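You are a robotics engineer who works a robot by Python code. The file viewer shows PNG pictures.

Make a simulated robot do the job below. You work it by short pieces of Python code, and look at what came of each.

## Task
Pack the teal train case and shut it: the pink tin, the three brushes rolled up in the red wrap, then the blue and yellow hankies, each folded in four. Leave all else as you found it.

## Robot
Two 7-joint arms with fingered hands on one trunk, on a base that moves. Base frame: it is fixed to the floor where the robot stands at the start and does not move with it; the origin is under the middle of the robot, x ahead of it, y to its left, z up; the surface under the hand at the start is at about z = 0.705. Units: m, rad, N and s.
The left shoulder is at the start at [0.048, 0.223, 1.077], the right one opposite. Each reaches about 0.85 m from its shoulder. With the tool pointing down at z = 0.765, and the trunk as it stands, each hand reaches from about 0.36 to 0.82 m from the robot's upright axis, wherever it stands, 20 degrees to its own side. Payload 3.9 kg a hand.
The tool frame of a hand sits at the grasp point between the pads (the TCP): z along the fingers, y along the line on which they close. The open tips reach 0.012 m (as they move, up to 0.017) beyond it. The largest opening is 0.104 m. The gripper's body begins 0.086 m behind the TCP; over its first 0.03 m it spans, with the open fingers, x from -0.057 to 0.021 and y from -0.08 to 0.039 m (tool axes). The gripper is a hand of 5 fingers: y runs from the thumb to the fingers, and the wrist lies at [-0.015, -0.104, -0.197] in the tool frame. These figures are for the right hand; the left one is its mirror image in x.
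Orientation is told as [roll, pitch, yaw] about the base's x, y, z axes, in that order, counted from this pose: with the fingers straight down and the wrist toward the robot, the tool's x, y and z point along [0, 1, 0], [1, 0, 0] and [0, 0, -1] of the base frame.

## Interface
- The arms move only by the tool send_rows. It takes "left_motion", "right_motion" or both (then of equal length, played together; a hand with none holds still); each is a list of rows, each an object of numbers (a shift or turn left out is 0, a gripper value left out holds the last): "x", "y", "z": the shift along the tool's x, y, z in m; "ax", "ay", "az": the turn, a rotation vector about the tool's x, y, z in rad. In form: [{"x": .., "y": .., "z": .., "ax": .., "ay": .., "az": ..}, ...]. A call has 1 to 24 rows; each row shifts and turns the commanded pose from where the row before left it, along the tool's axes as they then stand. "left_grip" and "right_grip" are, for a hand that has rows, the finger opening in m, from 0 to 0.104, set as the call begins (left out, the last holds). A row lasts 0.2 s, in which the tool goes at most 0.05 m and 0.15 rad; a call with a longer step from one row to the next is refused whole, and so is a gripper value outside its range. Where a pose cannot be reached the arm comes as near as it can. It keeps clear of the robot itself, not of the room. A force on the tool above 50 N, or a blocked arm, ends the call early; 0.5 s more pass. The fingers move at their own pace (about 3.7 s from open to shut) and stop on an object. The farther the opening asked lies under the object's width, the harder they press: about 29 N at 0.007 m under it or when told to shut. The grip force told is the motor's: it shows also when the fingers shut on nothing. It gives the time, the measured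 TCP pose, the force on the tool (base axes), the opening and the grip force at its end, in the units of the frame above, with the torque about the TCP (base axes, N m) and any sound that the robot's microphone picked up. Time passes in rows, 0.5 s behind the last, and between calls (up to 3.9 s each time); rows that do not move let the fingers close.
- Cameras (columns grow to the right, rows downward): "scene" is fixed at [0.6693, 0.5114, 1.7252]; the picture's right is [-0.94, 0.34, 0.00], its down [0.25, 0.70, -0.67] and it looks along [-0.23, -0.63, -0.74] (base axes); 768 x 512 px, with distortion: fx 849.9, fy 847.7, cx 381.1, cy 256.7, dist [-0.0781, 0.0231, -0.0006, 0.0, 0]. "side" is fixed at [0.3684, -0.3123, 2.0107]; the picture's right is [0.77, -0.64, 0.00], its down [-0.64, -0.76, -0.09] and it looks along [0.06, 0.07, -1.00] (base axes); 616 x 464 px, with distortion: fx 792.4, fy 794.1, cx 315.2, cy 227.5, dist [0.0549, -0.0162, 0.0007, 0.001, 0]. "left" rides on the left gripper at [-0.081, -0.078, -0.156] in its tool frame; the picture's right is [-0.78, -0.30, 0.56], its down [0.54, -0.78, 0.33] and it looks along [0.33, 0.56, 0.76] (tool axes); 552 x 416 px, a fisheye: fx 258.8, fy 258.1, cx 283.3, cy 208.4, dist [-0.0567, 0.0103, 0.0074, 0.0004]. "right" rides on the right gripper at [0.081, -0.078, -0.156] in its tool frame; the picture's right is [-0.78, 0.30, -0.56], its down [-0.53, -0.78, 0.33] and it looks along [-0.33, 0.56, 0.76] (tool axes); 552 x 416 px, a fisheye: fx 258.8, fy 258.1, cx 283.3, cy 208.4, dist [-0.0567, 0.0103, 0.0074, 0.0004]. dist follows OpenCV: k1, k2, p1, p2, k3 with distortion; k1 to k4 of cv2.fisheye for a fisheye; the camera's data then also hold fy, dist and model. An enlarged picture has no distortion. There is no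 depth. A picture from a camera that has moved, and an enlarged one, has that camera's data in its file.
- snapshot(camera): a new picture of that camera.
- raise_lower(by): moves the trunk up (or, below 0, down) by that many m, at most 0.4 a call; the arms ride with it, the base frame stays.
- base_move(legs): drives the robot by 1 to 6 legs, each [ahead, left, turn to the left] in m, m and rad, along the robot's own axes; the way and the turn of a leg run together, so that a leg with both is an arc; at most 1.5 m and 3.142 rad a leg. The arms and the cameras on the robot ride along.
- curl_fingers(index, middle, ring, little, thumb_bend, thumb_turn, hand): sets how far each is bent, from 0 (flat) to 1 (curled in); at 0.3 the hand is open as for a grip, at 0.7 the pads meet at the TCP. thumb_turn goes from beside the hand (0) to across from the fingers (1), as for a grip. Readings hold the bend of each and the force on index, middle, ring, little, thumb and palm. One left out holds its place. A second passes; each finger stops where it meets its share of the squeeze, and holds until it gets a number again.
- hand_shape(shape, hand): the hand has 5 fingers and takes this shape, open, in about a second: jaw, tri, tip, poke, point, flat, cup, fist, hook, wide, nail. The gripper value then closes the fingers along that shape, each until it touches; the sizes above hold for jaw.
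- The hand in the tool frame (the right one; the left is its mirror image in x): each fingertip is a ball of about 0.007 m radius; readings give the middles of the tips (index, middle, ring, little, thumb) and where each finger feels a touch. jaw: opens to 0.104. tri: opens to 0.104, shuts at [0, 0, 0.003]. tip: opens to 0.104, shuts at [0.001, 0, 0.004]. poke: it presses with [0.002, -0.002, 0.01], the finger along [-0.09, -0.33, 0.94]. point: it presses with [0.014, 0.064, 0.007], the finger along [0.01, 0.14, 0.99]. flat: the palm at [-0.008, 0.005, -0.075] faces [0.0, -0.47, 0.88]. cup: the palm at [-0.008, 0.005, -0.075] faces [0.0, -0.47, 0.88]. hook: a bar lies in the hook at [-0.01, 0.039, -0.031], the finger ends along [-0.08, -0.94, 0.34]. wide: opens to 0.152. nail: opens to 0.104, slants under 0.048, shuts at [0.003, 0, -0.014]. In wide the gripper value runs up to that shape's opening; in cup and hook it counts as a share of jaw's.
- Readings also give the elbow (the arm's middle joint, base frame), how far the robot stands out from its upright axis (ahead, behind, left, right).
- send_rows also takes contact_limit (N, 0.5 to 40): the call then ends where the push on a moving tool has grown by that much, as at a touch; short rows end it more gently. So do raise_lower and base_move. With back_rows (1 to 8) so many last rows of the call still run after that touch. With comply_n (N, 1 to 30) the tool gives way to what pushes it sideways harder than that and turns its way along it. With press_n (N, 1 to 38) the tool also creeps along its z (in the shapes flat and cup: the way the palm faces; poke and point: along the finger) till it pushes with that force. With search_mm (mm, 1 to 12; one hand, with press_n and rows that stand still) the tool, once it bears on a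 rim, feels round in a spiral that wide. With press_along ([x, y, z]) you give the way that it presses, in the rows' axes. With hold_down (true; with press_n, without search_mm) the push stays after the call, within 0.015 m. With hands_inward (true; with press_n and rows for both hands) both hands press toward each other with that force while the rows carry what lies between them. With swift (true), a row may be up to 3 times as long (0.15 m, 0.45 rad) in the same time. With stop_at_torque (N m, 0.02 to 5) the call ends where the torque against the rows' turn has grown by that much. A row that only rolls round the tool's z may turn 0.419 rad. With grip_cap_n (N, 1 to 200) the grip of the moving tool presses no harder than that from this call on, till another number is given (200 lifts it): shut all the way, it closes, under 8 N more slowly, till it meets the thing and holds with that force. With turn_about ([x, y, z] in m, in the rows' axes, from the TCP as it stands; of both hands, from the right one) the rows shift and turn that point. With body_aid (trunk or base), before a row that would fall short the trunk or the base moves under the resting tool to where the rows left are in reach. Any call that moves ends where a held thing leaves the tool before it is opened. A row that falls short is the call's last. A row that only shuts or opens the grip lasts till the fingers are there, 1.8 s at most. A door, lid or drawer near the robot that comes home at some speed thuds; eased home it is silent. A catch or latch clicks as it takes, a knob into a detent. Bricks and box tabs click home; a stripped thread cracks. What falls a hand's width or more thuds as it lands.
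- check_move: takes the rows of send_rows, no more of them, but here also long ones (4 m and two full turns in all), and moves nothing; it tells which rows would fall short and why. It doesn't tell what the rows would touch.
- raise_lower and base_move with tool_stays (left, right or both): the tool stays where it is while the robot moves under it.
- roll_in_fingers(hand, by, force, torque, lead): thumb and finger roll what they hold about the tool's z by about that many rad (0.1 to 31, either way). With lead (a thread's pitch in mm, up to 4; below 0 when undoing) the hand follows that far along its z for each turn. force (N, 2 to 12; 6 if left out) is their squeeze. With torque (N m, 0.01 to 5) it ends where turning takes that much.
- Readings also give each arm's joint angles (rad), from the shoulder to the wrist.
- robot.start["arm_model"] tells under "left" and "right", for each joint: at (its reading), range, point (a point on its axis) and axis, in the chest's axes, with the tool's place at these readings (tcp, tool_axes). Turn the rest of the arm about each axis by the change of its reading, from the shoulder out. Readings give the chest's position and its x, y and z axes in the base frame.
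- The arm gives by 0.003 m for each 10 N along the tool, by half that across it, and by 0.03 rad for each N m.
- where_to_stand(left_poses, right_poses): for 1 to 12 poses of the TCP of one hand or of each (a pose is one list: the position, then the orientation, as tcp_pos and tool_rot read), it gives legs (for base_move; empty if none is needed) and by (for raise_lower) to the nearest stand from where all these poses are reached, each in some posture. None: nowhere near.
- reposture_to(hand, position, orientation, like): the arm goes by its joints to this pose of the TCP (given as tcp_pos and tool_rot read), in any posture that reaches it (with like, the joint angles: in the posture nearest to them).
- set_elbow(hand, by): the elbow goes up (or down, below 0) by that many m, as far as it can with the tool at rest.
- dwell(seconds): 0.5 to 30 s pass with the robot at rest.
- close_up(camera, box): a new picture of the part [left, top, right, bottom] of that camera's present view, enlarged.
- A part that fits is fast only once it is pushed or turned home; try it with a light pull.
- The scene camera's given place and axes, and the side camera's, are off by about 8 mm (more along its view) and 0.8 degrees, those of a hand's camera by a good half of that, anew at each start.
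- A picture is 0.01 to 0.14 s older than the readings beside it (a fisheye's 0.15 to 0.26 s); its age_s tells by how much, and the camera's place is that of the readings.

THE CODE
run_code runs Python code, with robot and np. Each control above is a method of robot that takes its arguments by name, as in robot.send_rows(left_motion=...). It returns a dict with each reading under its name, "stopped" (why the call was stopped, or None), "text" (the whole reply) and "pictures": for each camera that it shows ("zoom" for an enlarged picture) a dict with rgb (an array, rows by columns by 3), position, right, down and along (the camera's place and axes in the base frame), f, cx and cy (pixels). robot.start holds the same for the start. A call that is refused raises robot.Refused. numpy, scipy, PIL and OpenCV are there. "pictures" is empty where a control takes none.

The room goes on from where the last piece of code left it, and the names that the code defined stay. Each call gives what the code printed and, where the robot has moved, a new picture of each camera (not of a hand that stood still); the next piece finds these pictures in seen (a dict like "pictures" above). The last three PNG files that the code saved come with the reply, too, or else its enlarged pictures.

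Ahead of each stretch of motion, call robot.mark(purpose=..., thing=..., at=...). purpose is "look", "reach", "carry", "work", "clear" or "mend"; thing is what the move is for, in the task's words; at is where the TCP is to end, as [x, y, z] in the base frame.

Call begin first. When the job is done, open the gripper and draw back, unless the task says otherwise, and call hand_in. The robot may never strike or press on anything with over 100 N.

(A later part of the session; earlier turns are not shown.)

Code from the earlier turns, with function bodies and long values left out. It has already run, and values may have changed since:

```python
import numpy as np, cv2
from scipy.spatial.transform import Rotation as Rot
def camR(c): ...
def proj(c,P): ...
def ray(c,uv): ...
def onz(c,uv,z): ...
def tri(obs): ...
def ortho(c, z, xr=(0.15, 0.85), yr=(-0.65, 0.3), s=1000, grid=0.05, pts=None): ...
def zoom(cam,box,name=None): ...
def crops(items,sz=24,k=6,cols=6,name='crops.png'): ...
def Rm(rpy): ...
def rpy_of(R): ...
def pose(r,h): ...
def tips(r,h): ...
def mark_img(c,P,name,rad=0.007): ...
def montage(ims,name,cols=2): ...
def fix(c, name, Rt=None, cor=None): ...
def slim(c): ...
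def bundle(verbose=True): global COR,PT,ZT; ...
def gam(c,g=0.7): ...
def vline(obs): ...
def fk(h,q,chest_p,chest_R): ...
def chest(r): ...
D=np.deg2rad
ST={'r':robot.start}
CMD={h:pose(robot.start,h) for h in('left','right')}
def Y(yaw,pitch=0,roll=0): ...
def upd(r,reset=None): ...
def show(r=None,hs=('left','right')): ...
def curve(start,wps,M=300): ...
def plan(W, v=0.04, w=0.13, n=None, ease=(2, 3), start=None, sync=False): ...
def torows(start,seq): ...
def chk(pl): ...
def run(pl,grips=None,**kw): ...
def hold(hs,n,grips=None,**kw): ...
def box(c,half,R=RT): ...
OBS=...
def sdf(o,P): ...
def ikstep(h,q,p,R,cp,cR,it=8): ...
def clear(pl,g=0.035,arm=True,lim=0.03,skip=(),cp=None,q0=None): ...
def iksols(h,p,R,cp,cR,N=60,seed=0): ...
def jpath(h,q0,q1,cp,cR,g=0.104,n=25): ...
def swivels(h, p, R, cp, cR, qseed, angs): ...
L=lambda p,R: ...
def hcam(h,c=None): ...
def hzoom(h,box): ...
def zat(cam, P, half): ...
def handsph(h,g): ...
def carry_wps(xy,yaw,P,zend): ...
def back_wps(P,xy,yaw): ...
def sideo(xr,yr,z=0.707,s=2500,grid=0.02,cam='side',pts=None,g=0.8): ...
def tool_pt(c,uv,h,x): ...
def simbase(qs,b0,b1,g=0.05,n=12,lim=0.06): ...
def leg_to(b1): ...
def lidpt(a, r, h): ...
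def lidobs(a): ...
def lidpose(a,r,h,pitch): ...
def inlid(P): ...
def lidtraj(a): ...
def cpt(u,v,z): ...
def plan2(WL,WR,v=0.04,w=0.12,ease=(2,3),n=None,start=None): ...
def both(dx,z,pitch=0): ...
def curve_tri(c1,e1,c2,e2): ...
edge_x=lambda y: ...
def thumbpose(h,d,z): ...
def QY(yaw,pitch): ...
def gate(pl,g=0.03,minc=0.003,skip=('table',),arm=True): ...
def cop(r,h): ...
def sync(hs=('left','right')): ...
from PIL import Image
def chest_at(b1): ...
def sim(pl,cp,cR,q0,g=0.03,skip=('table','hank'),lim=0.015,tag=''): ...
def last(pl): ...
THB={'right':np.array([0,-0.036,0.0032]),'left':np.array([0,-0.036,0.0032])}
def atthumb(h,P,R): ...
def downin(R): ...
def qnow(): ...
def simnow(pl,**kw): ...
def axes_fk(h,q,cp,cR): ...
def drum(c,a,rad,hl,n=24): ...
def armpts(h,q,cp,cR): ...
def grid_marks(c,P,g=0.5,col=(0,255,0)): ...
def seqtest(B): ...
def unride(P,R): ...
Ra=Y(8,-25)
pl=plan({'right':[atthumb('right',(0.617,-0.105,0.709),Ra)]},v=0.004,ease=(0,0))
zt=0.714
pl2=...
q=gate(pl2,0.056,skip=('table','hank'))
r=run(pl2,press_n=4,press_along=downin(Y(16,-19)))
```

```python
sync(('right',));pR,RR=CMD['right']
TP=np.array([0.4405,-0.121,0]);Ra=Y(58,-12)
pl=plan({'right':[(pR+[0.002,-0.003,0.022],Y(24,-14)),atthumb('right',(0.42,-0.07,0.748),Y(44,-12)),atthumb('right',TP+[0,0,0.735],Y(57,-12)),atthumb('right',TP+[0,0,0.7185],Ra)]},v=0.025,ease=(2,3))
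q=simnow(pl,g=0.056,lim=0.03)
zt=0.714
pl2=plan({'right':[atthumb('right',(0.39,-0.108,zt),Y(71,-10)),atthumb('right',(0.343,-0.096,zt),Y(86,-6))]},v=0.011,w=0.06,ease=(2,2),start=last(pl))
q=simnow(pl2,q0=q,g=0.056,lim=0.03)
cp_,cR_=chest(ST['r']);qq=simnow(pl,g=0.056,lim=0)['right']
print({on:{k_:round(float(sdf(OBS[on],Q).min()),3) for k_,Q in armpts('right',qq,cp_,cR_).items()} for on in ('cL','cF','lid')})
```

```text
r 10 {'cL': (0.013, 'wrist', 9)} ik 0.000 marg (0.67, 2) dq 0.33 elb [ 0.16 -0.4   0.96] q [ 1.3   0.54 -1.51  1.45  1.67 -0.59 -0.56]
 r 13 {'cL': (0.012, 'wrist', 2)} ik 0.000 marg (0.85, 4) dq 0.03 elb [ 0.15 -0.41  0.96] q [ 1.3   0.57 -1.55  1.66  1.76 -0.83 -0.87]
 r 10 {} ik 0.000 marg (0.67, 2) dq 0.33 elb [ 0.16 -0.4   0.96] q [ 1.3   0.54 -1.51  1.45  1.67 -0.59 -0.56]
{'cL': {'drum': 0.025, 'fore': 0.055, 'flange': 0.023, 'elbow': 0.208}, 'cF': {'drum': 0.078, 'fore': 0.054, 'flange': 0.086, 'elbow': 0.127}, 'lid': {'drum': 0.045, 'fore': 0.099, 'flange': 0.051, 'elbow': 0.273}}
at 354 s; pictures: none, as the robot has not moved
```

```python
assert 'every row is in reach' in chk({'right':pl['right']+pl2['right']})['text']
r=run(pl);show(hs=('right',));print(tips(r,'right').round(3))
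pl2=plan({'right':[atthumb('right',(0.39,-0.108,zt),Y(71,-10)),atthumb('right',(0.343,-0.096,zt),Y(86,-6))]},v=0.011,w=0.06,ease=(2,2),start={'right':atthumb('right',TP+[0,0,zt],Ra)})
pl2['right']=[atthumb('right',TP+[0,0,zt+0.002],Ra)]+[atthumb('right',TP+[0,0,zt],Ra)]*2+pl2['right']
r=run(pl2,press_n=3.5,press_along=downin(Y(70,-10)));show(hs=('right',));print(tips(r,'right').round(3))
sideo((0.28,0.66),(-0.24,0.11),0.708,s=2600,g=0.7).save('s1.png')
sideo((0.28,0.66),(-0.24,0.11),0.708,s=2600,g=0.6,cam='right').save('s2.png')
```

```text
every row is in reach
right fingertips at the last pose, as now bent (base frame): [[0.342, -0.025, 0.72], [0.359, -0.026, 0.72], [0.376, -0.028, 0.724], [0.39, -0.028, 0.736], [0.344, -0.096, 0.713]]
t 356.7 stopped None base [-0.0714, 0.0316, -0.221] chest [-0.0597, 0.0315, 1.0814]
right [ 0.4591 -0.0916  0.7282] [  0.2 -12.2  57.9] err [ 0.3  0.1 -0.9] F [0.2, 0.1, 0.3] w 0.0569 g 0.0 ff [0.1, 0.0, 0.0, 0.0, 0.0, 0.1] elbow [0.155, -0.4, 0.955] q [1.265, 0.536, -1.457, 1.447, 1.627, -0.62, -0.552]
[[ 0.473 -0.059  0.732]
 [ 0.487 -0.068  0.731]
 [ 0.5   -0.078  0.735]
 [ 0.513 -0.086  0.748]
 [ 0.441 -0.121  0.717]]
t 360.5 stopped None base [-0.0714, 0.0316, -0.221] chest [-0.0602, 0.0316, 1.0815]
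right [ 0.3458 -0.0606  0.7214] [-0.3 -6.  86.1] err [0. 0. 0.] F [0.6, -0.6, 4.2] w 0.0585 g 0.1 ff [0.0, 0.0, 0.0, 0.0, 0.0, 0.0] elbow [0.146, -0.406, 0.95] q [1.241, 0.565, -1.471, 1.663, 1.703, -0.878, -0.846]
[[ 0.343 -0.025  0.721]
 [ 0.359 -0.026  0.721]
 [ 0.375 -0.028  0.725]
 [ 0.39  -0.029  0.738]
 [ 0.343 -0.097  0.715]]
at 360 s; pictures: scene, right, side, s1.png, s2.png
```

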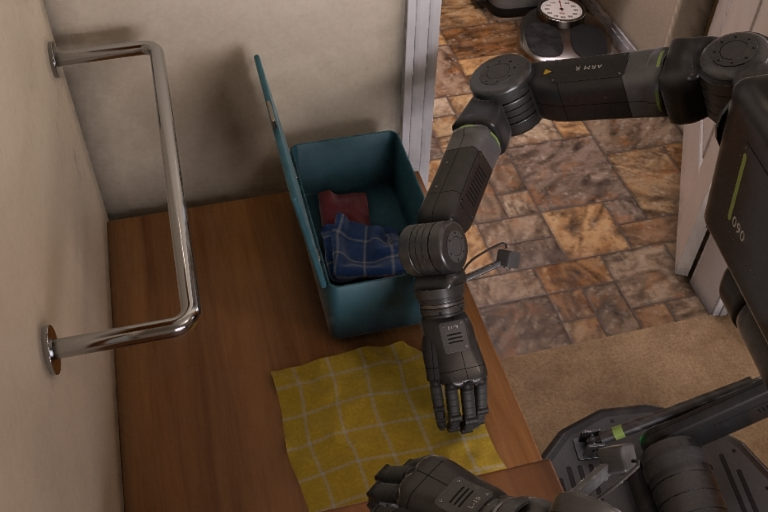

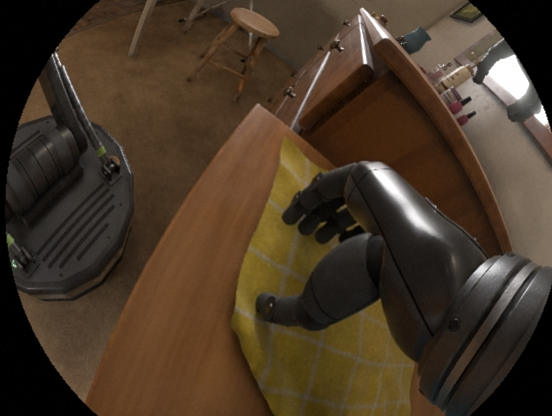

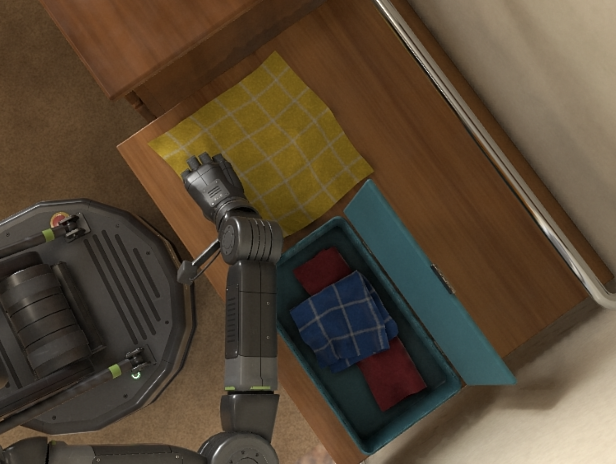

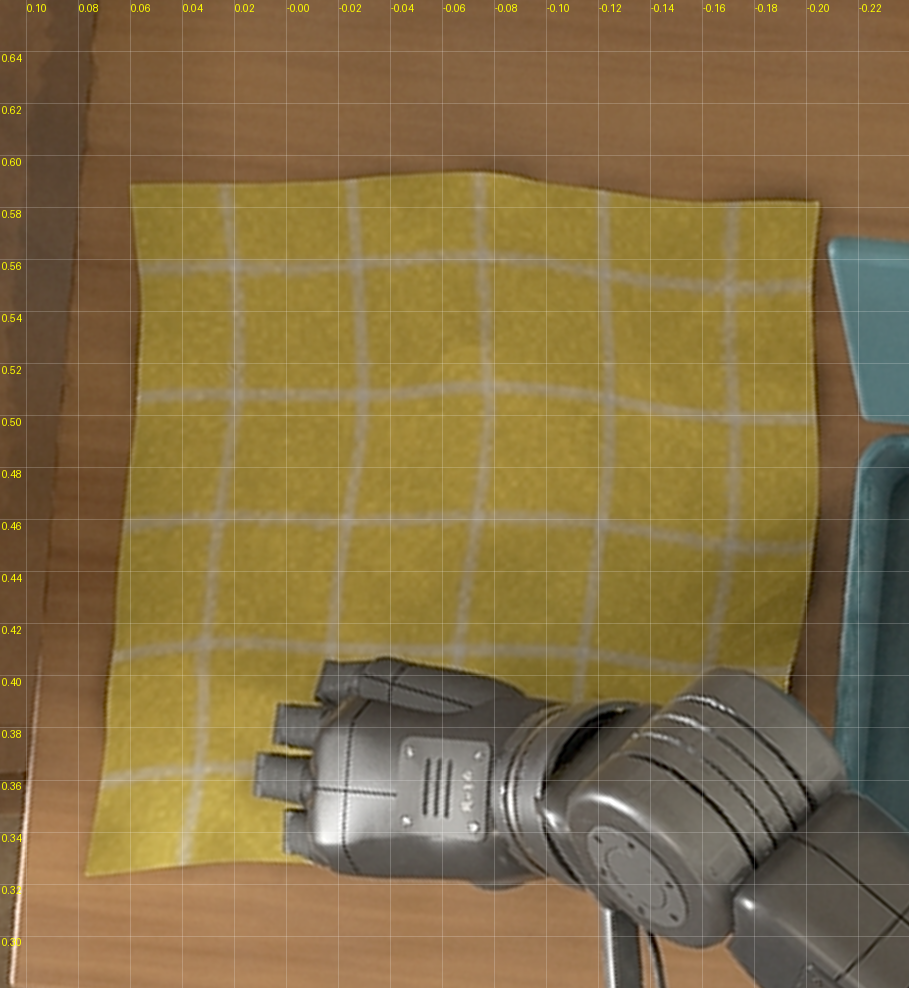

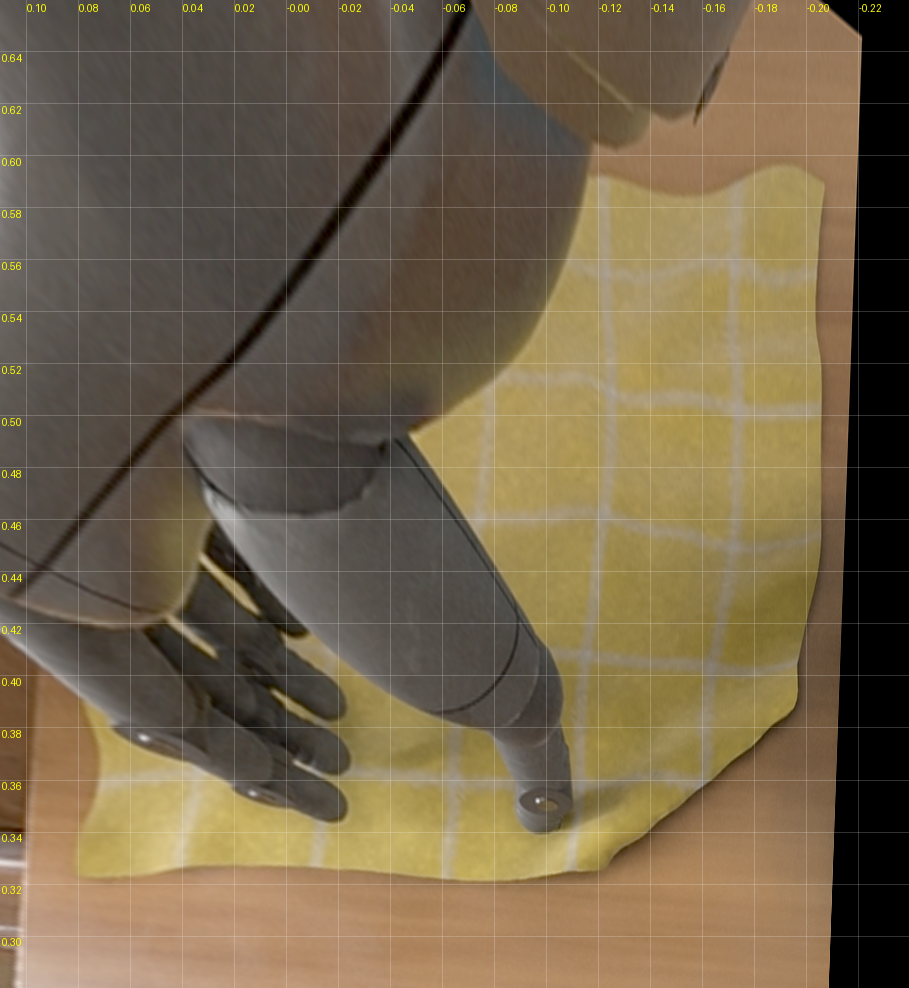

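```python
show()
```

```text
t 360.5 stopped None base [-0.0714, 0.0316, -0.221] chest [-0.0602, 0.0316, 1.0815]
left [0.5026 0.1809 0.945 ] [  0.1 -12.2 -60.7] err [-0.1 -1.3  0.3] F [-0.2, 0.4, 0.1] w 0.0554 g 0.1 ff [0.1, 0.0, 0.1, 0.0, 0.1, 0.0] elbow [0.22, 0.501, 1.034] q [1.316, 1.18, -0.948, 1.789, 1.733, -1.03, -0.326]
right [ 0.3458 -0.0606  0.7214] [-0.3 -6.  86.1] err [0. 0. 0.] F [0.6, -0.6, 4.2] w 0.0585 g 0.1 ff [0.0, 0.0, 0.0, 0.0, 0.0, 0.0] elbow [0.146, -0.406, 0.95] q [1.241, 0.565, -1.471, 1.663, 1.703, -0.878, -0.846]
at 360 s; pictures: none, as the robot has not moved
```

```python
a=sideo((0.28,0.64),(-0.26,0.12),z=0.707,s=2000)
a.save('a.png') if hasattr(a,'save') else print(type(a))
z=zat('scene',(0.46,-0.07,0.71),170); gam(z,0.8).save('b.png')
WL=[((0.53,0.04,0.905),Y(-72,-6)),((0.553,-0.055,0.80),Y(-88,0)),((0.558,-0.074,0.735),Y(-92,0))]
pl=plan({'left':WL},v=0.04,w=0.12)
print(len(pl['left']))
gate(pl,0.056,minc=0.0,skip=('table','hank'))
simnow(pl)
print(OBS.keys())
```

```text
12
left 12 rows {} ('ikerr 0.000', 'elbow', array([0.334, 0.208, 0.966]), 'q', array([ 1.34,  0.16, -1.17,  0.68,  1.64, -1.13, -1.06]))
every row is in reach
left fingertips at the last pose, as now bent (base frame): [[0.551, -0.11, 0.73], [0.568, -0.11, 0.73], [0.584, -0.112, 0.734], [0.6, -0.114, 0.746], [0.559, -0.039, 0.732]]
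 l 12 {} ik 0.000 marg (0.56, 2) dq 0.15 elb [0.33 0.21 0.97] q [ 1.34  0.16 -1.17  0.68  1.64 -1.13 -1.06]
dict_keys(['table', 'chest', 'rwall', 'frame', 'bwall', 'rail', 'railL', 'railR', 'hank', 'cF', 'cB', 'cL', 'cR', 'lid', 'carc'])
at 360 s; pictures: scene, side, a.png, b.png
```

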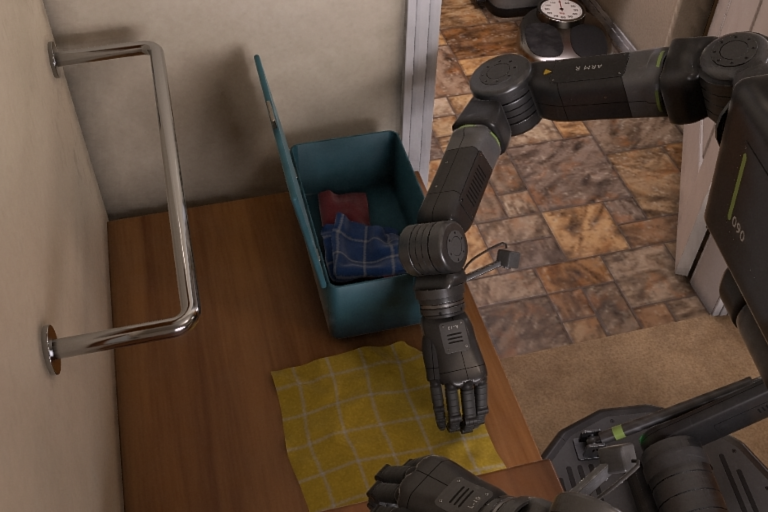

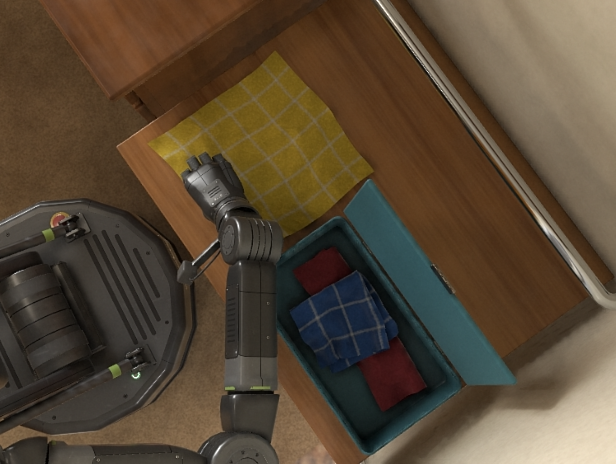

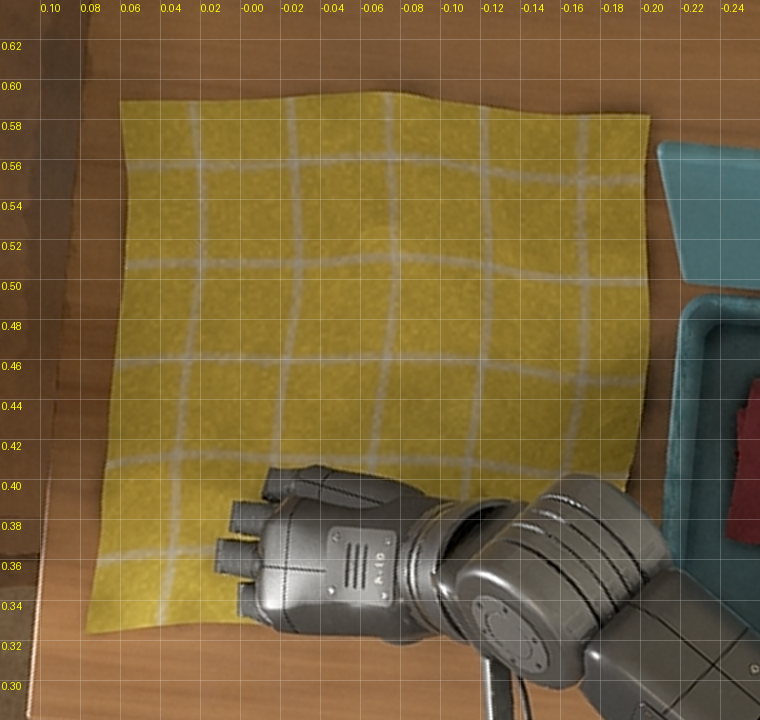

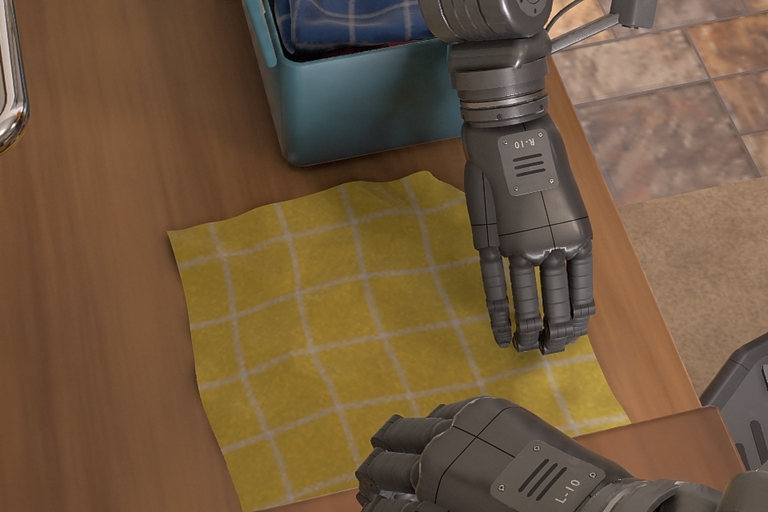

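```python
WL=[((0.53,0.04,0.905),Y(-72,-6)),((0.553,-0.055,0.80),Y(-88,0)),((0.558,-0.073,0.728),Y(-92,0))]
pl=plan({'left':WL},v=0.04,w=0.12)
q=simnow(pl)
print(q)
```

```text
 l 12 {} ik 0.000 marg (0.55, 2) dq 0.15 elb [0.33 0.21 0.96] q [ 1.33  0.15 -1.17  0.67  1.64 -1.12 -1.08]
{'left': array([ 1.3282,  0.1522, -1.1727,  0.6677,  1.6411, -1.1196, -1.0807]), 'right': [1.241, 0.565, -1.471, 1.663, 1.703, -0.878, -0.846]}
at 360 s; pictures: none, as the robot has not moved
```

```python
robot.mark(purpose='reach',thing='yellow hanky',at=[0.558,-0.073,0.72])
r=run(pl)
pl=plan({'left':[((0.558,-0.073,0.7195),Y(-92,0))],'right':[((0.346,-0.061,0.7195),Y(86,0))]},n=3,ease=(0,0))
r=run(pl,contact_limit=5)
show()
print(tips(r,'left'));print(tips(r,'right'))
```

```text
t 366.2 stopped None base [-0.0714, 0.0316, -0.221] chest [-0.0594, 0.0299, 1.0819]
left [ 0.5586 -0.0738  0.7195] [ -0.1   0.  -92.2] err [ 0.6 -0.8  0. ] F [-0.2, 0.5, 0.2] w 0.0554 g 0.1 ff [0.1, 0.0, 0.0, 0.0, 0.1, 0.0] elbow [0.328, 0.202, 0.958] q [1.304, 0.141, -1.122, 0.649, 1.602, -1.131, -1.107]
right [ 0.3453 -0.061   0.7174] [ 0.3 -0.1 85.6] err [-0.7  0.  -2.1] F [0.1, -0.1, 0.5] w 0.0561 g 0.0 ff [0.1, 0.0, 0.0, 0.0, 0.1, 0.0] elbow [0.159, -0.397, 0.96] q [1.292, 0.522, -1.522, 1.667, 1.611, -0.922, -0.716]
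[[ 0.5508 -0.1081  0.7153]
 [ 0.5683 -0.1092  0.7157]
 [ 0.5842 -0.1104  0.7194]
 [ 0.6004 -0.1136  0.7312]
 [ 0.56   -0.0377  0.7167]]
[[ 0.3424 -0.0256  0.7134]
 [ 0.3588 -0.0269  0.7132]
 [ 0.3751 -0.0289  0.7167]
 [ 0.3904 -0.028   0.7299]
 [ 0.3423 -0.097   0.7143]]
at 366 s; pictures: scene, right, left, side
```

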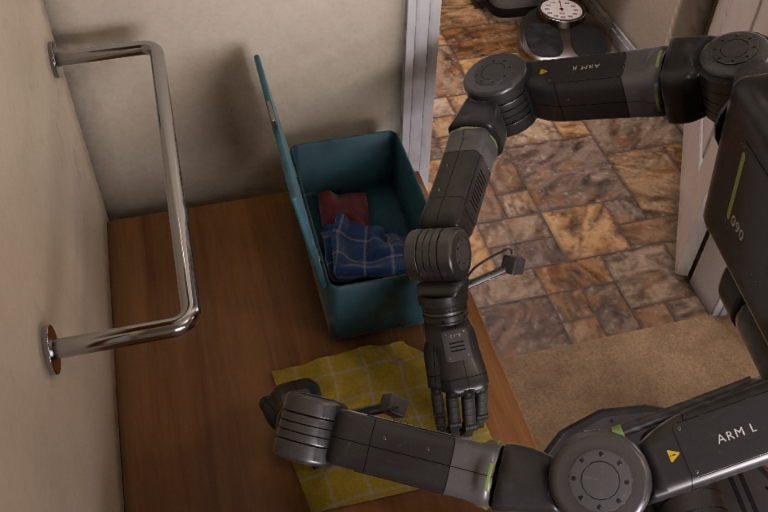

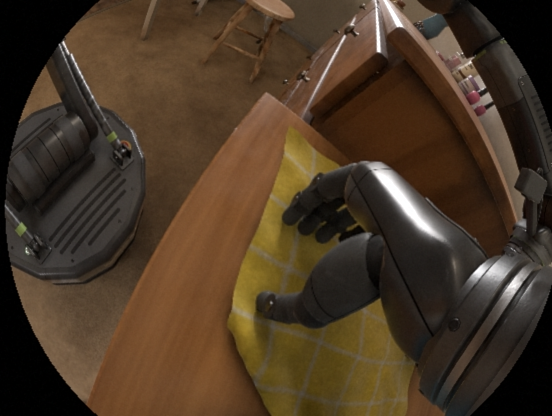

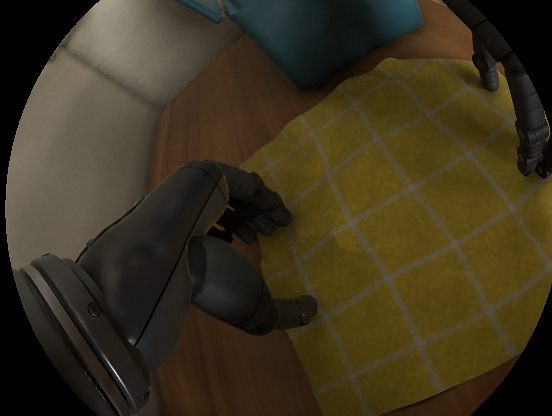

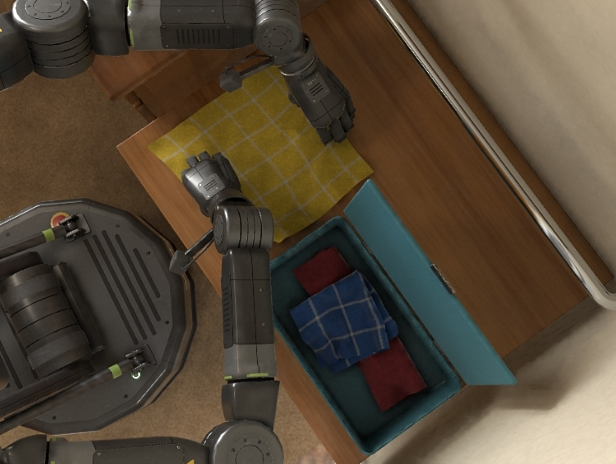

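```python
robot.mark(purpose='work',thing='yellow hanky',at=[0.346,-0.061,0.717])
both=['left','right']
sync()
r=hold(both,5,press_n=7); show()
r=hold(both,11,{'left':0,'right':0},press_n=7,grip_cap_n=12); sync(); show()
montage([gam(zat('left',pose(r,'left')[0],70),0.6),gam(zat('right',pose(r,'right')[0],70),0.7)],'a.png')
```

```text
t 367.5 stopped None base [-0.0714, 0.0316, -0.221] chest [-0.0611, 0.0302, 1.082]
left [ 0.5588 -0.0749  0.7163] [  0.1  -0.3 -92.2] err [0. 0. 0.] F [-0.7, 1.4, 7.3] w 0.0556 g 0.0 ff [0.0, 0.0, 0.0, 0.0, 0.0, 0.0] elbow [0.327, 0.198, 0.957] q [1.3, 0.129, -1.115, 0.62, 1.604, -1.124, -1.127]
right [ 0.3454 -0.0604  0.7168] [ 0.2 -0.2 85.6] err [0. 0. 0.] F [0.2, -1.0, 7.5] w 0.0559 g 0.2 ff [0.1, 0.1, 0.0, 0.0, 0.1, 0.0] elbow [0.16, -0.396, 0.959] q [1.288, 0.52, -1.52, 1.66, 1.611, -0.92, -0.723]
t 372.5 stopped None base [-0.0714, 0.0316, -0.221] chest [-0.061, 0.0302, 1.082]
left [ 0.5581 -0.0748  0.7172] [ -0.1   0.1 -92.2] err [0. 0. 0.] F [-2.4, 1.3, 7.5] w 0.0 g 12.3 ff [0.0, 0.0, 0.1, 0.0, 2.8, 0.0] elbow [0.328, 0.198, 0.958] q [1.304, 0.129, -1.117, 0.625, 1.599, -1.129, -1.117]
right [ 0.3461 -0.0606  0.7178] [ 0.  -0.2 85.7] err [0. 0. 0.] F [2.0, -0.3, 6.6] w 0.0 g 12.2 ff [0.1, 0.6, 0.1, 0.0, 0.1, 0.0] elbow [0.16, -0.396, 0.96] q [1.29, 0.52, -1.52, 1.663, 1.609, -0.92, -0.721]
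at 373 s; pictures: scene, right, left, side, a.png
```

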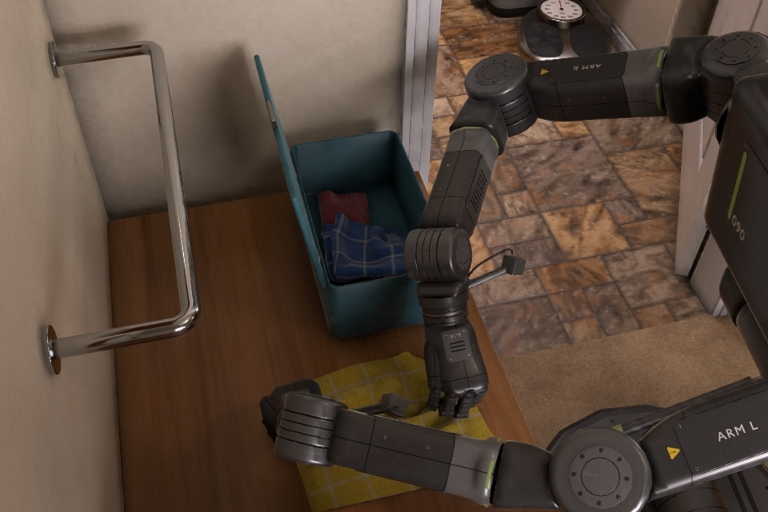

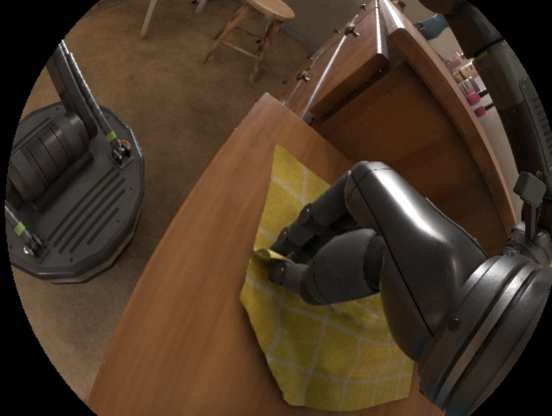

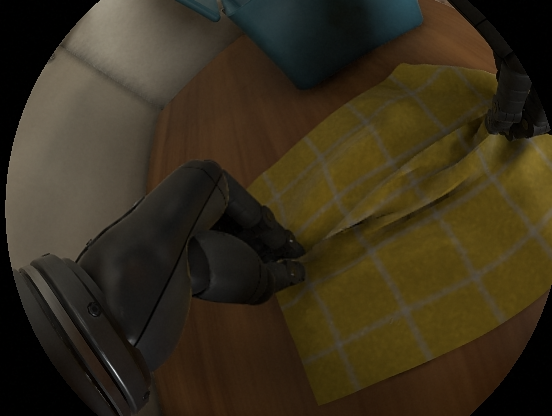

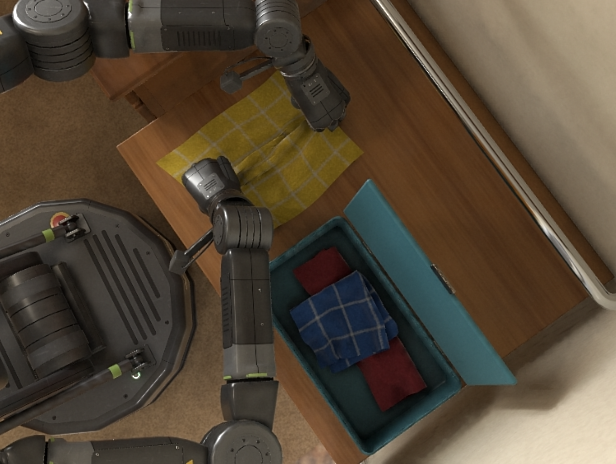

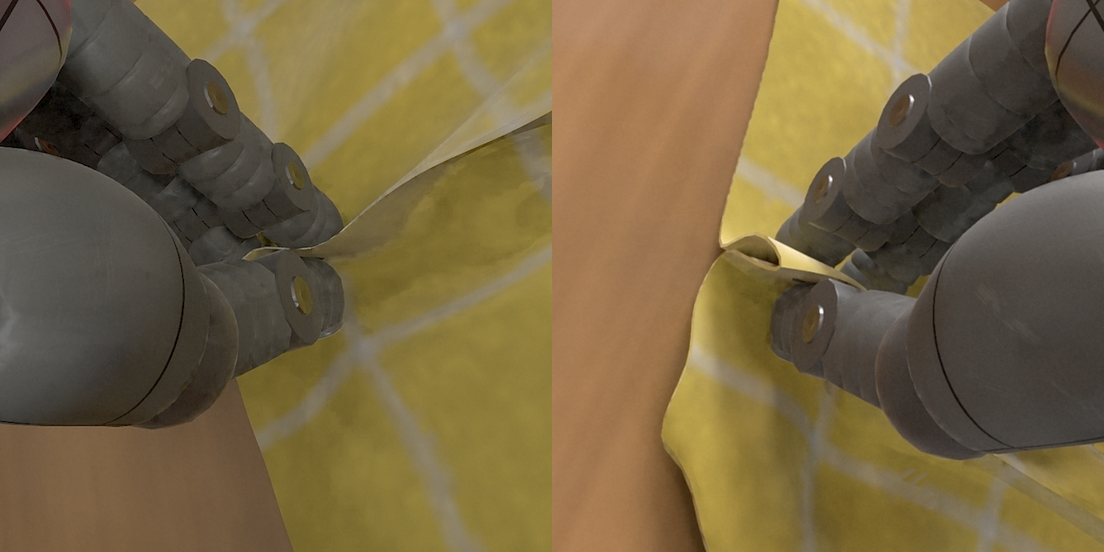

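```python
pL,pR=CMD['left'][0].copy(),CMD['right'][0].copy()
dv=pL-pR; dv[2]=0; print(dv,np.linalg.norm(dv))
def both_at(pr,RL,RR,ang=0):
    d=Rot.from_euler('z',D(ang)).apply(dv)
    pr=np.array(pr,float);return (pr+d,RL),(pr,RR)
W=[both_at((0.345,-0.058,0.745),Y(-92.5,1),Y(85.5,0)),
   both_at((0.341,-0.02,0.815),Y(-93,6),Y(85,0),-0.5),
   both_at((0.335,0.050,0.862),Y(-94,10),Y(85,0),-1)]
pl=plan2([w[0] for w in W],[w[1] for w in W],v=0.022,w=0.08)
q=simnow(pl,g=0.0,lim=0.03); chk(pl)
print([np.linalg.norm(a[0]-b[0]).round(4) for a,b in zip(pl['left'],pl['right'])])
```

```text
[ 0.212  -0.0142  0.    ] 0.21247503382750646
 l 11 {'chest': (0.029, 'wrist', 0)} ik 0.000 marg (0.53, 2) dq 0.07 elb [0.34 0.3  1.02] q [ 1.49  0.45 -1.15  1.09  1.59 -1.45 -0.83]
 r 11 {} ik 0.000 marg (0.68, 2) dq 0.05 elb [ 0.22 -0.33  1.03] q [ 1.55  0.28 -1.45  1.75  1.61 -1.05 -0.29]
 arm-arm 0.087 10
every row is in reach
left fingertips at the last pose, as now bent (base frame): [[0.54, 0.031, 0.853], [0.558, 0.033, 0.854], [0.574, 0.031, 0.858], [0.588, 0.027, 0.87], [0.547, 0.042, 0.855]]
right fingertips at the last pose, as now bent (base frame): [[0.33, 0.052, 0.854], [0.347, 0.049, 0.852], [0.363, 0.047, 0.857], [0.377, 0.047, 0.869], [0.335, 0.038, 0.854]]
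[np.float64(0.2125), np.float64(0.2125), np.float64(0.2125), np.float64(0.2125), np.float64(0.2125), np.float64(0.2125), np.float64(0.2125), np.float64(0.2125), np.float64(0.2125), np.float64(0.2125), np.float64(0.2125)]
at 373 s; pictures: scene, side
```

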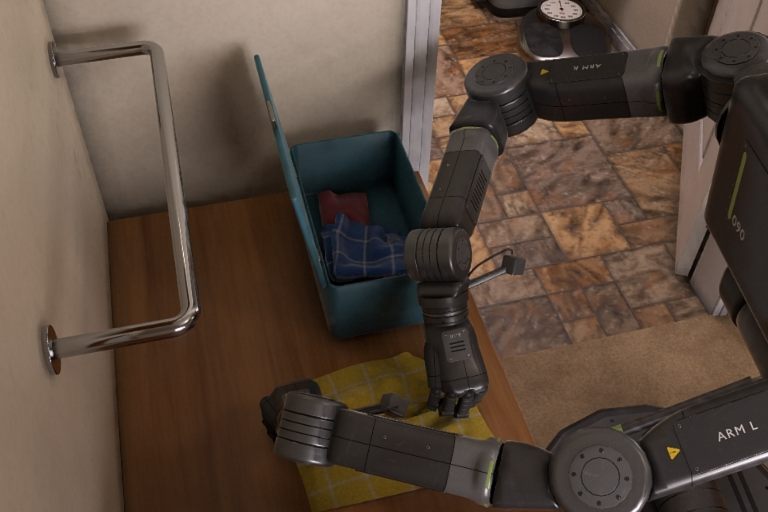

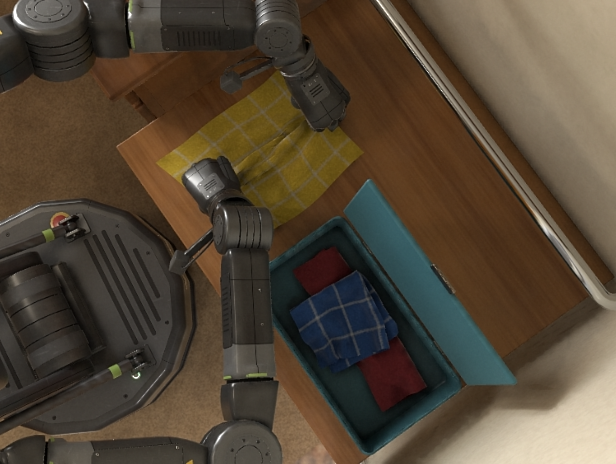

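```python
robot.mark(purpose='work',thing='yellow hanky',at=[0.335,0.05,0.862])
r=run(pl); show()
montage([gam(zat('left',(0.42,0.045,0.78),130),0.6),gam(zat('right',(0.40,0.045,0.78),130),0.6)],'a.png')
gam(zat('side',(0.44,0.03,0.78),130),0.7).save('b.png')
```

```text
t 376.0 stopped None base [-0.0714, 0.0316, -0.221] chest [-0.0589, 0.0308, 1.0809]
left [0.546  0.0323 0.8579] [  0.1   9.8 -93.7] err [-0.7  0.2 -4.1] F [-0.3, 0.5, -0.1] w 0.0 g 12.2 ff [0.0, 0.0, 0.0, 0.1, 0.0, 0.1] elbow [0.342, 0.302, 1.017] q [1.482, 0.461, -1.138, 1.124, 1.585, -1.445, -0.819]
right [0.3344 0.0495 0.8574] [ 0.4 -0.1 85.1] err [-0.6 -0.5 -4.6] F [0.4, 0.1, -0.1] w 0.0 g 11.8 ff [0.1, 0.0, 0.0, 0.0, 0.1, 0.0] elbow [0.222, -0.334, 1.027] q [1.543, 0.281, -1.445, 1.756, 1.606, -1.052, -0.283]
at 376 s; pictures: scene, right, left, side, a.png, b.png
```

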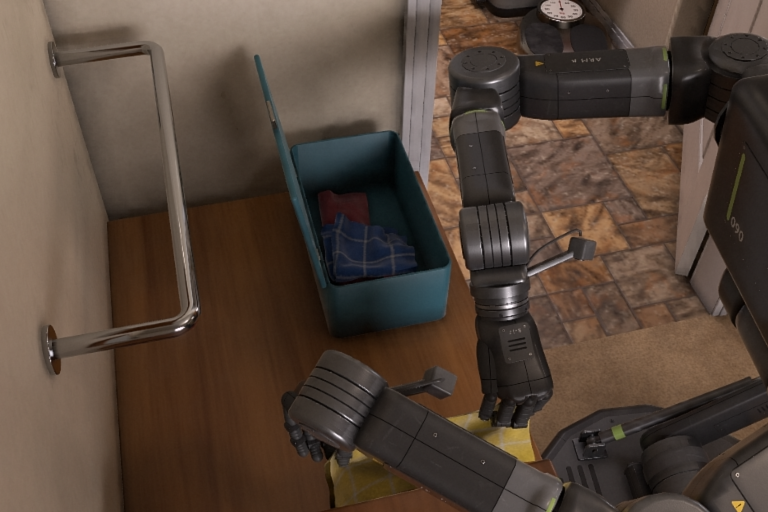

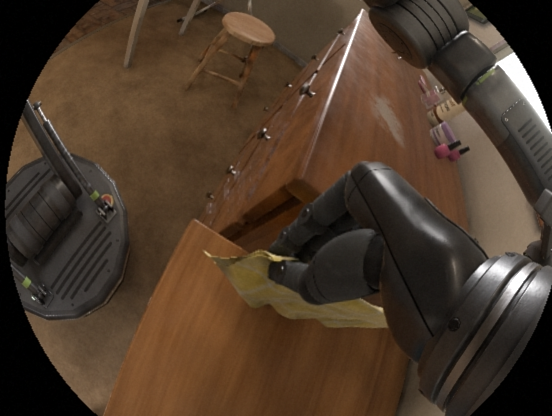

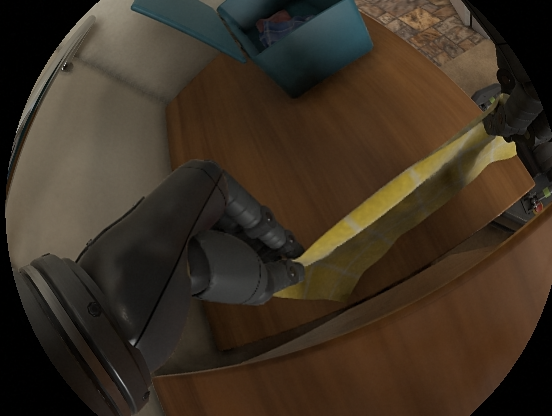

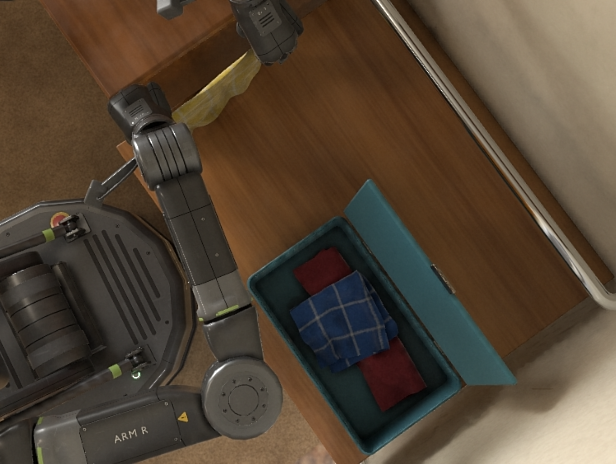

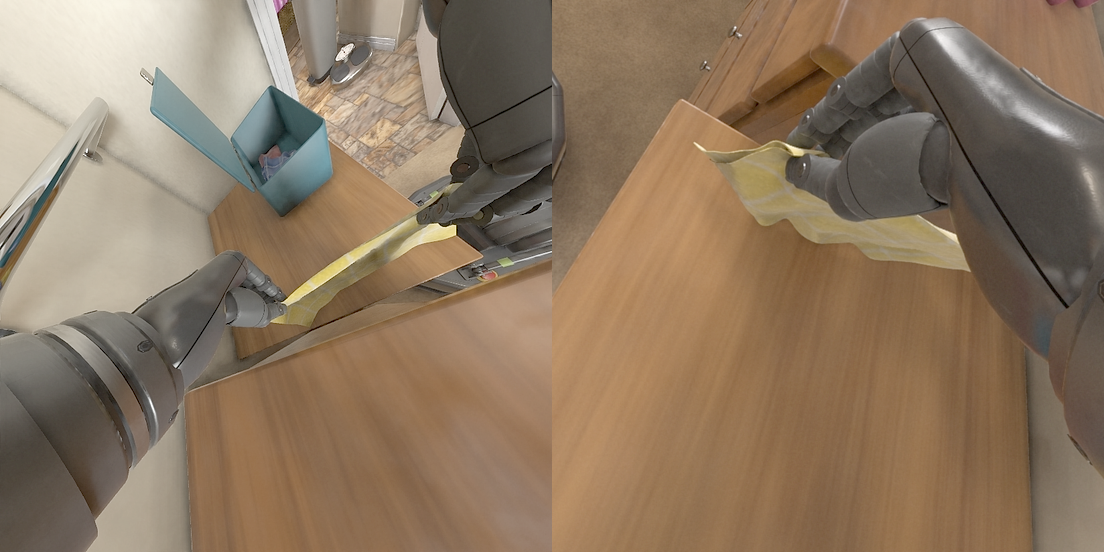

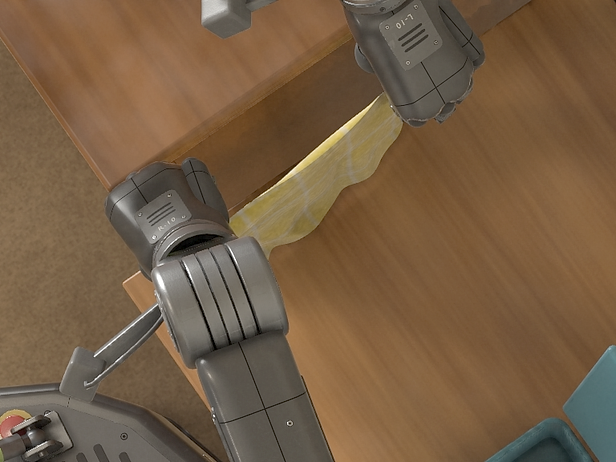

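```python
gam(hzoom('right',[190,225,330,345]),0.7).save('a.png')
gam(hzoom('left',[440,80,552,200]),0.6).save('b.png')
c=hcam('right')
for P in [(0.31,0.05,0.72),(0.31,0.05,0.85),(0.36,0.05,0.72),(0.31,0.03,0.72)]: print(P,proj(c,P))
```

```text
(0.31, 0.05, 0.72) [[201.8004 266.8837]]
(0.31, 0.05, 0.85) [[251.9162 242.9296]]
(0.36, 0.05, 0.72) [[238.0835 283.3046]]
(0.31, 0.03, 0.72) [[196.185  282.1422]]
at 376 s; pictures: a.png, b.png
```

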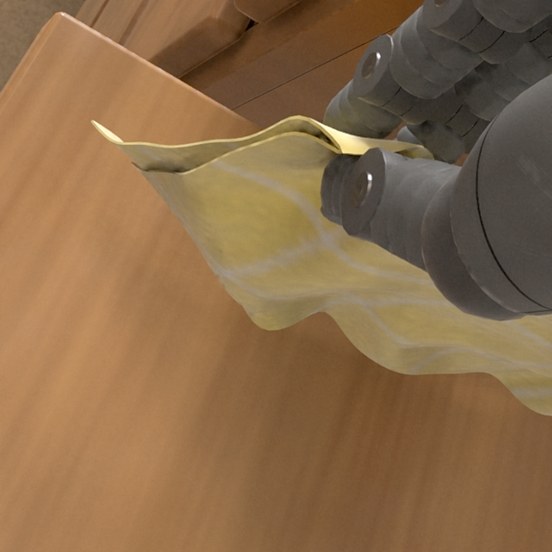

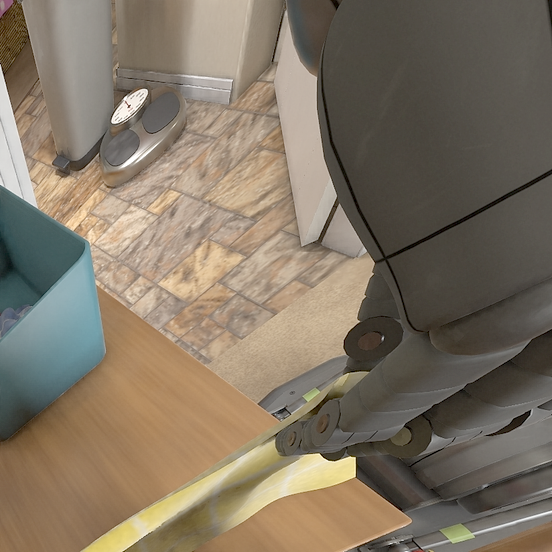

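```python
gam(hzoom('right',[200,235,280,315]),0.7).resize((900,900),Image.BICUBIC).save('a.png')
gam(zoom('scene',[440,390,570,480]),0.7).save('b.png')
gam(hzoom('left',[465,105,530,170]),0.9).resize((900,900),Image.BICUBIC).save('c.png')
```

```text
at 376 s; pictures: a.png, b.png, c.png
```

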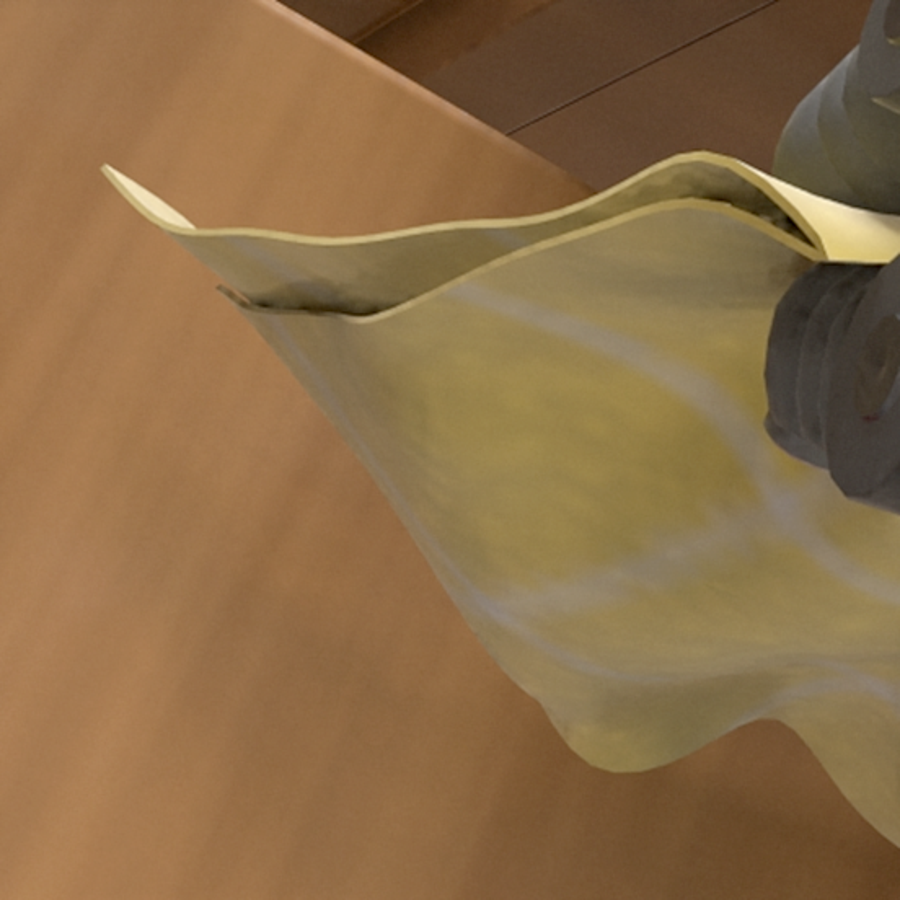

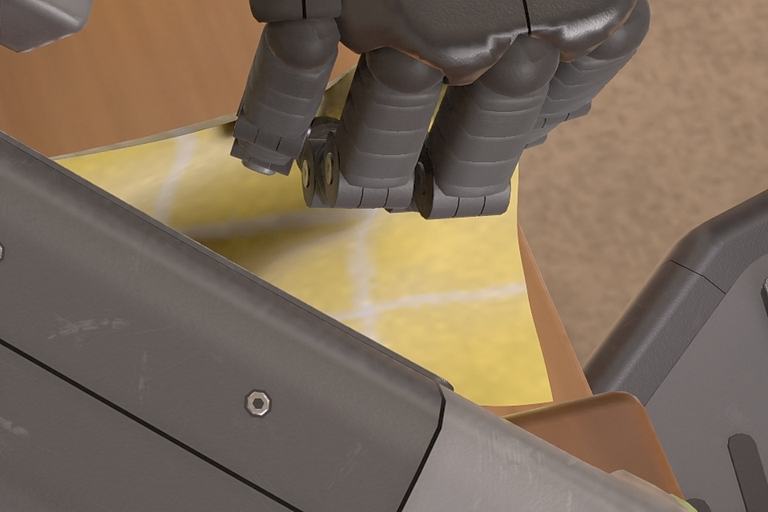

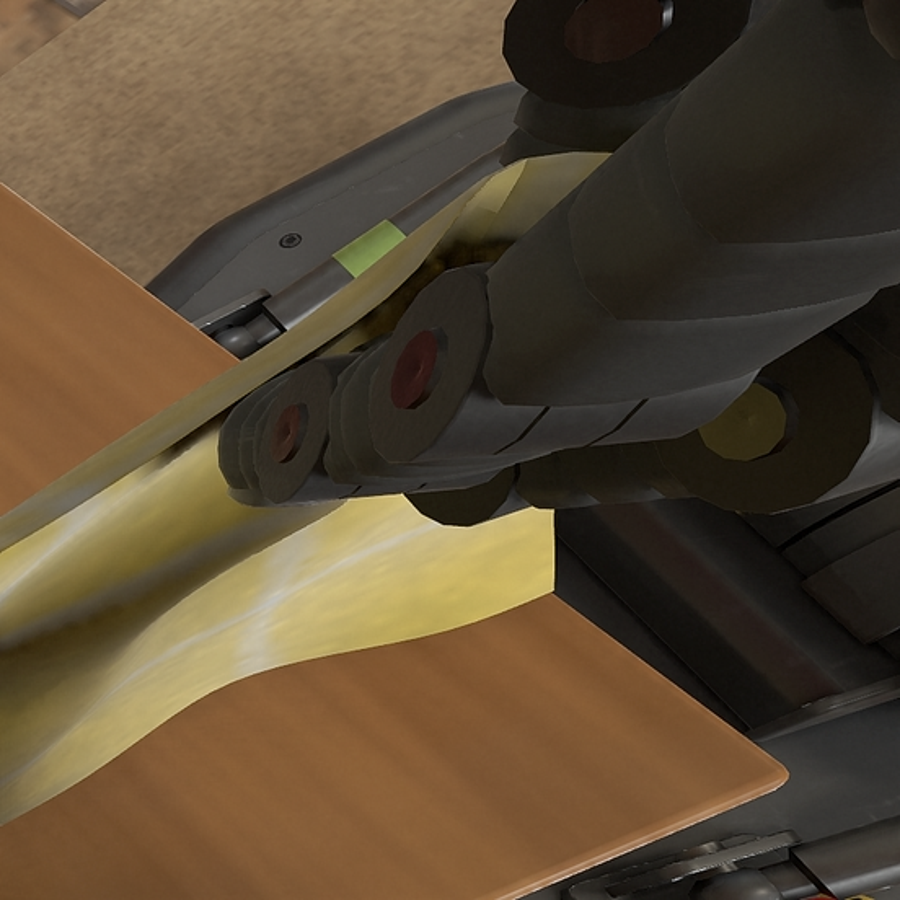

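```python
pL,pR=CMD['left'][0].copy(),CMD['right'][0].copy(); dv=pL-pR; dv[2]=0; print(dv)
W=[both_at((0.3345,0.046,0.842),Y(-94,11),Y(85,-1)),
   both_at((0.332,0.012,0.818),Y(-94,13),Y(85,-3)),
   both_at((0.329,-0.040,0.772),Y(-94,18),Y(85,-7)),
   both_at((0.326,-0.086,0.729),Y(-94,22),Y(85,-10))]
pl=plan2([w[0] for w in W],[w[1] for w in W],v=0.02,w=0.08,ease=(1,3))
q=simnow(pl,g=0.0,lim=0.03); chk(pl)
cp,cR=chest(ST['r'])[:2]
for h in both:
    A=armpts(h,q[h],cp,cR)
    print(h,{k:{o:round(float(sdf(OBS[o],Q).min()),3) for o in('chest','cL','lid','cF','rail') if sdf(OBS[o],Q).min()<0.06} for k,Q in A.items()})
print(last(pl))
```

```text
[ 0.2117 -0.0179  0.    ]
 l 12 {} ik 0.000 marg (0.18, 2) dq 0.13 elb [0.31 0.09 1.01] q [ 1.47 -0.22 -1.3   0.23  1.43 -1.27 -1.02]
 r 12 {'chest': (0.027, 'pip', 0), 'cF': (0.017, 'flange', 11), 'cL': (0.014, 'flange', 11)} ik 0.000 marg (0.69, 4) dq 0.08 elb [ 0.11 -0.43  0.95] q [ 1.18  0.69 -1.41  1.75  1.77 -0.86 -0.92]
 arm-arm 0.085 11
every row is in reach
left fingertips at the last pose, as now bent (base frame): [[0.532, -0.104, 0.72], [0.55, -0.102, 0.721], [0.566, -0.105, 0.725], [0.579, -0.111, 0.736], [0.538, -0.093, 0.725]]
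right fingertips at the last pose, as now bent (base frame): [[0.32, -0.084, 0.721], [0.337, -0.087, 0.721], [0.353, -0.09, 0.725], [0.367, -0.092, 0.737], [0.325, -0.096, 0.719]]
left {'drum': {}, 'fore': {}, 'flange': {}, 'elbow': {}}
right {'drum': {'cL': 0.026, 'cF': 0.035}, 'fore': {'cL': 0.056, 'cF': 0.037}, 'flange': {'cL': 0.022, 'cF': 0.025}, 'elbow': {}}
{'left': (array([ 0.5377, -0.1039,  0.729 ]), array([[ 0.9976, -0.0647,  0.0261],
       [-0.0698, -0.9249,  0.3737],
       [ 0.    , -0.3746, -0.9272]])), 'right': (array([ 0.326, -0.086,  0.729]), array([[-0.9962,  0.0858,  0.0151],
       [ 0.0872,  0.9811,  0.173 ],
       [ 0.    ,  0.1736, -0.9848]]))}
at 376 s; pictures: scene, side
```

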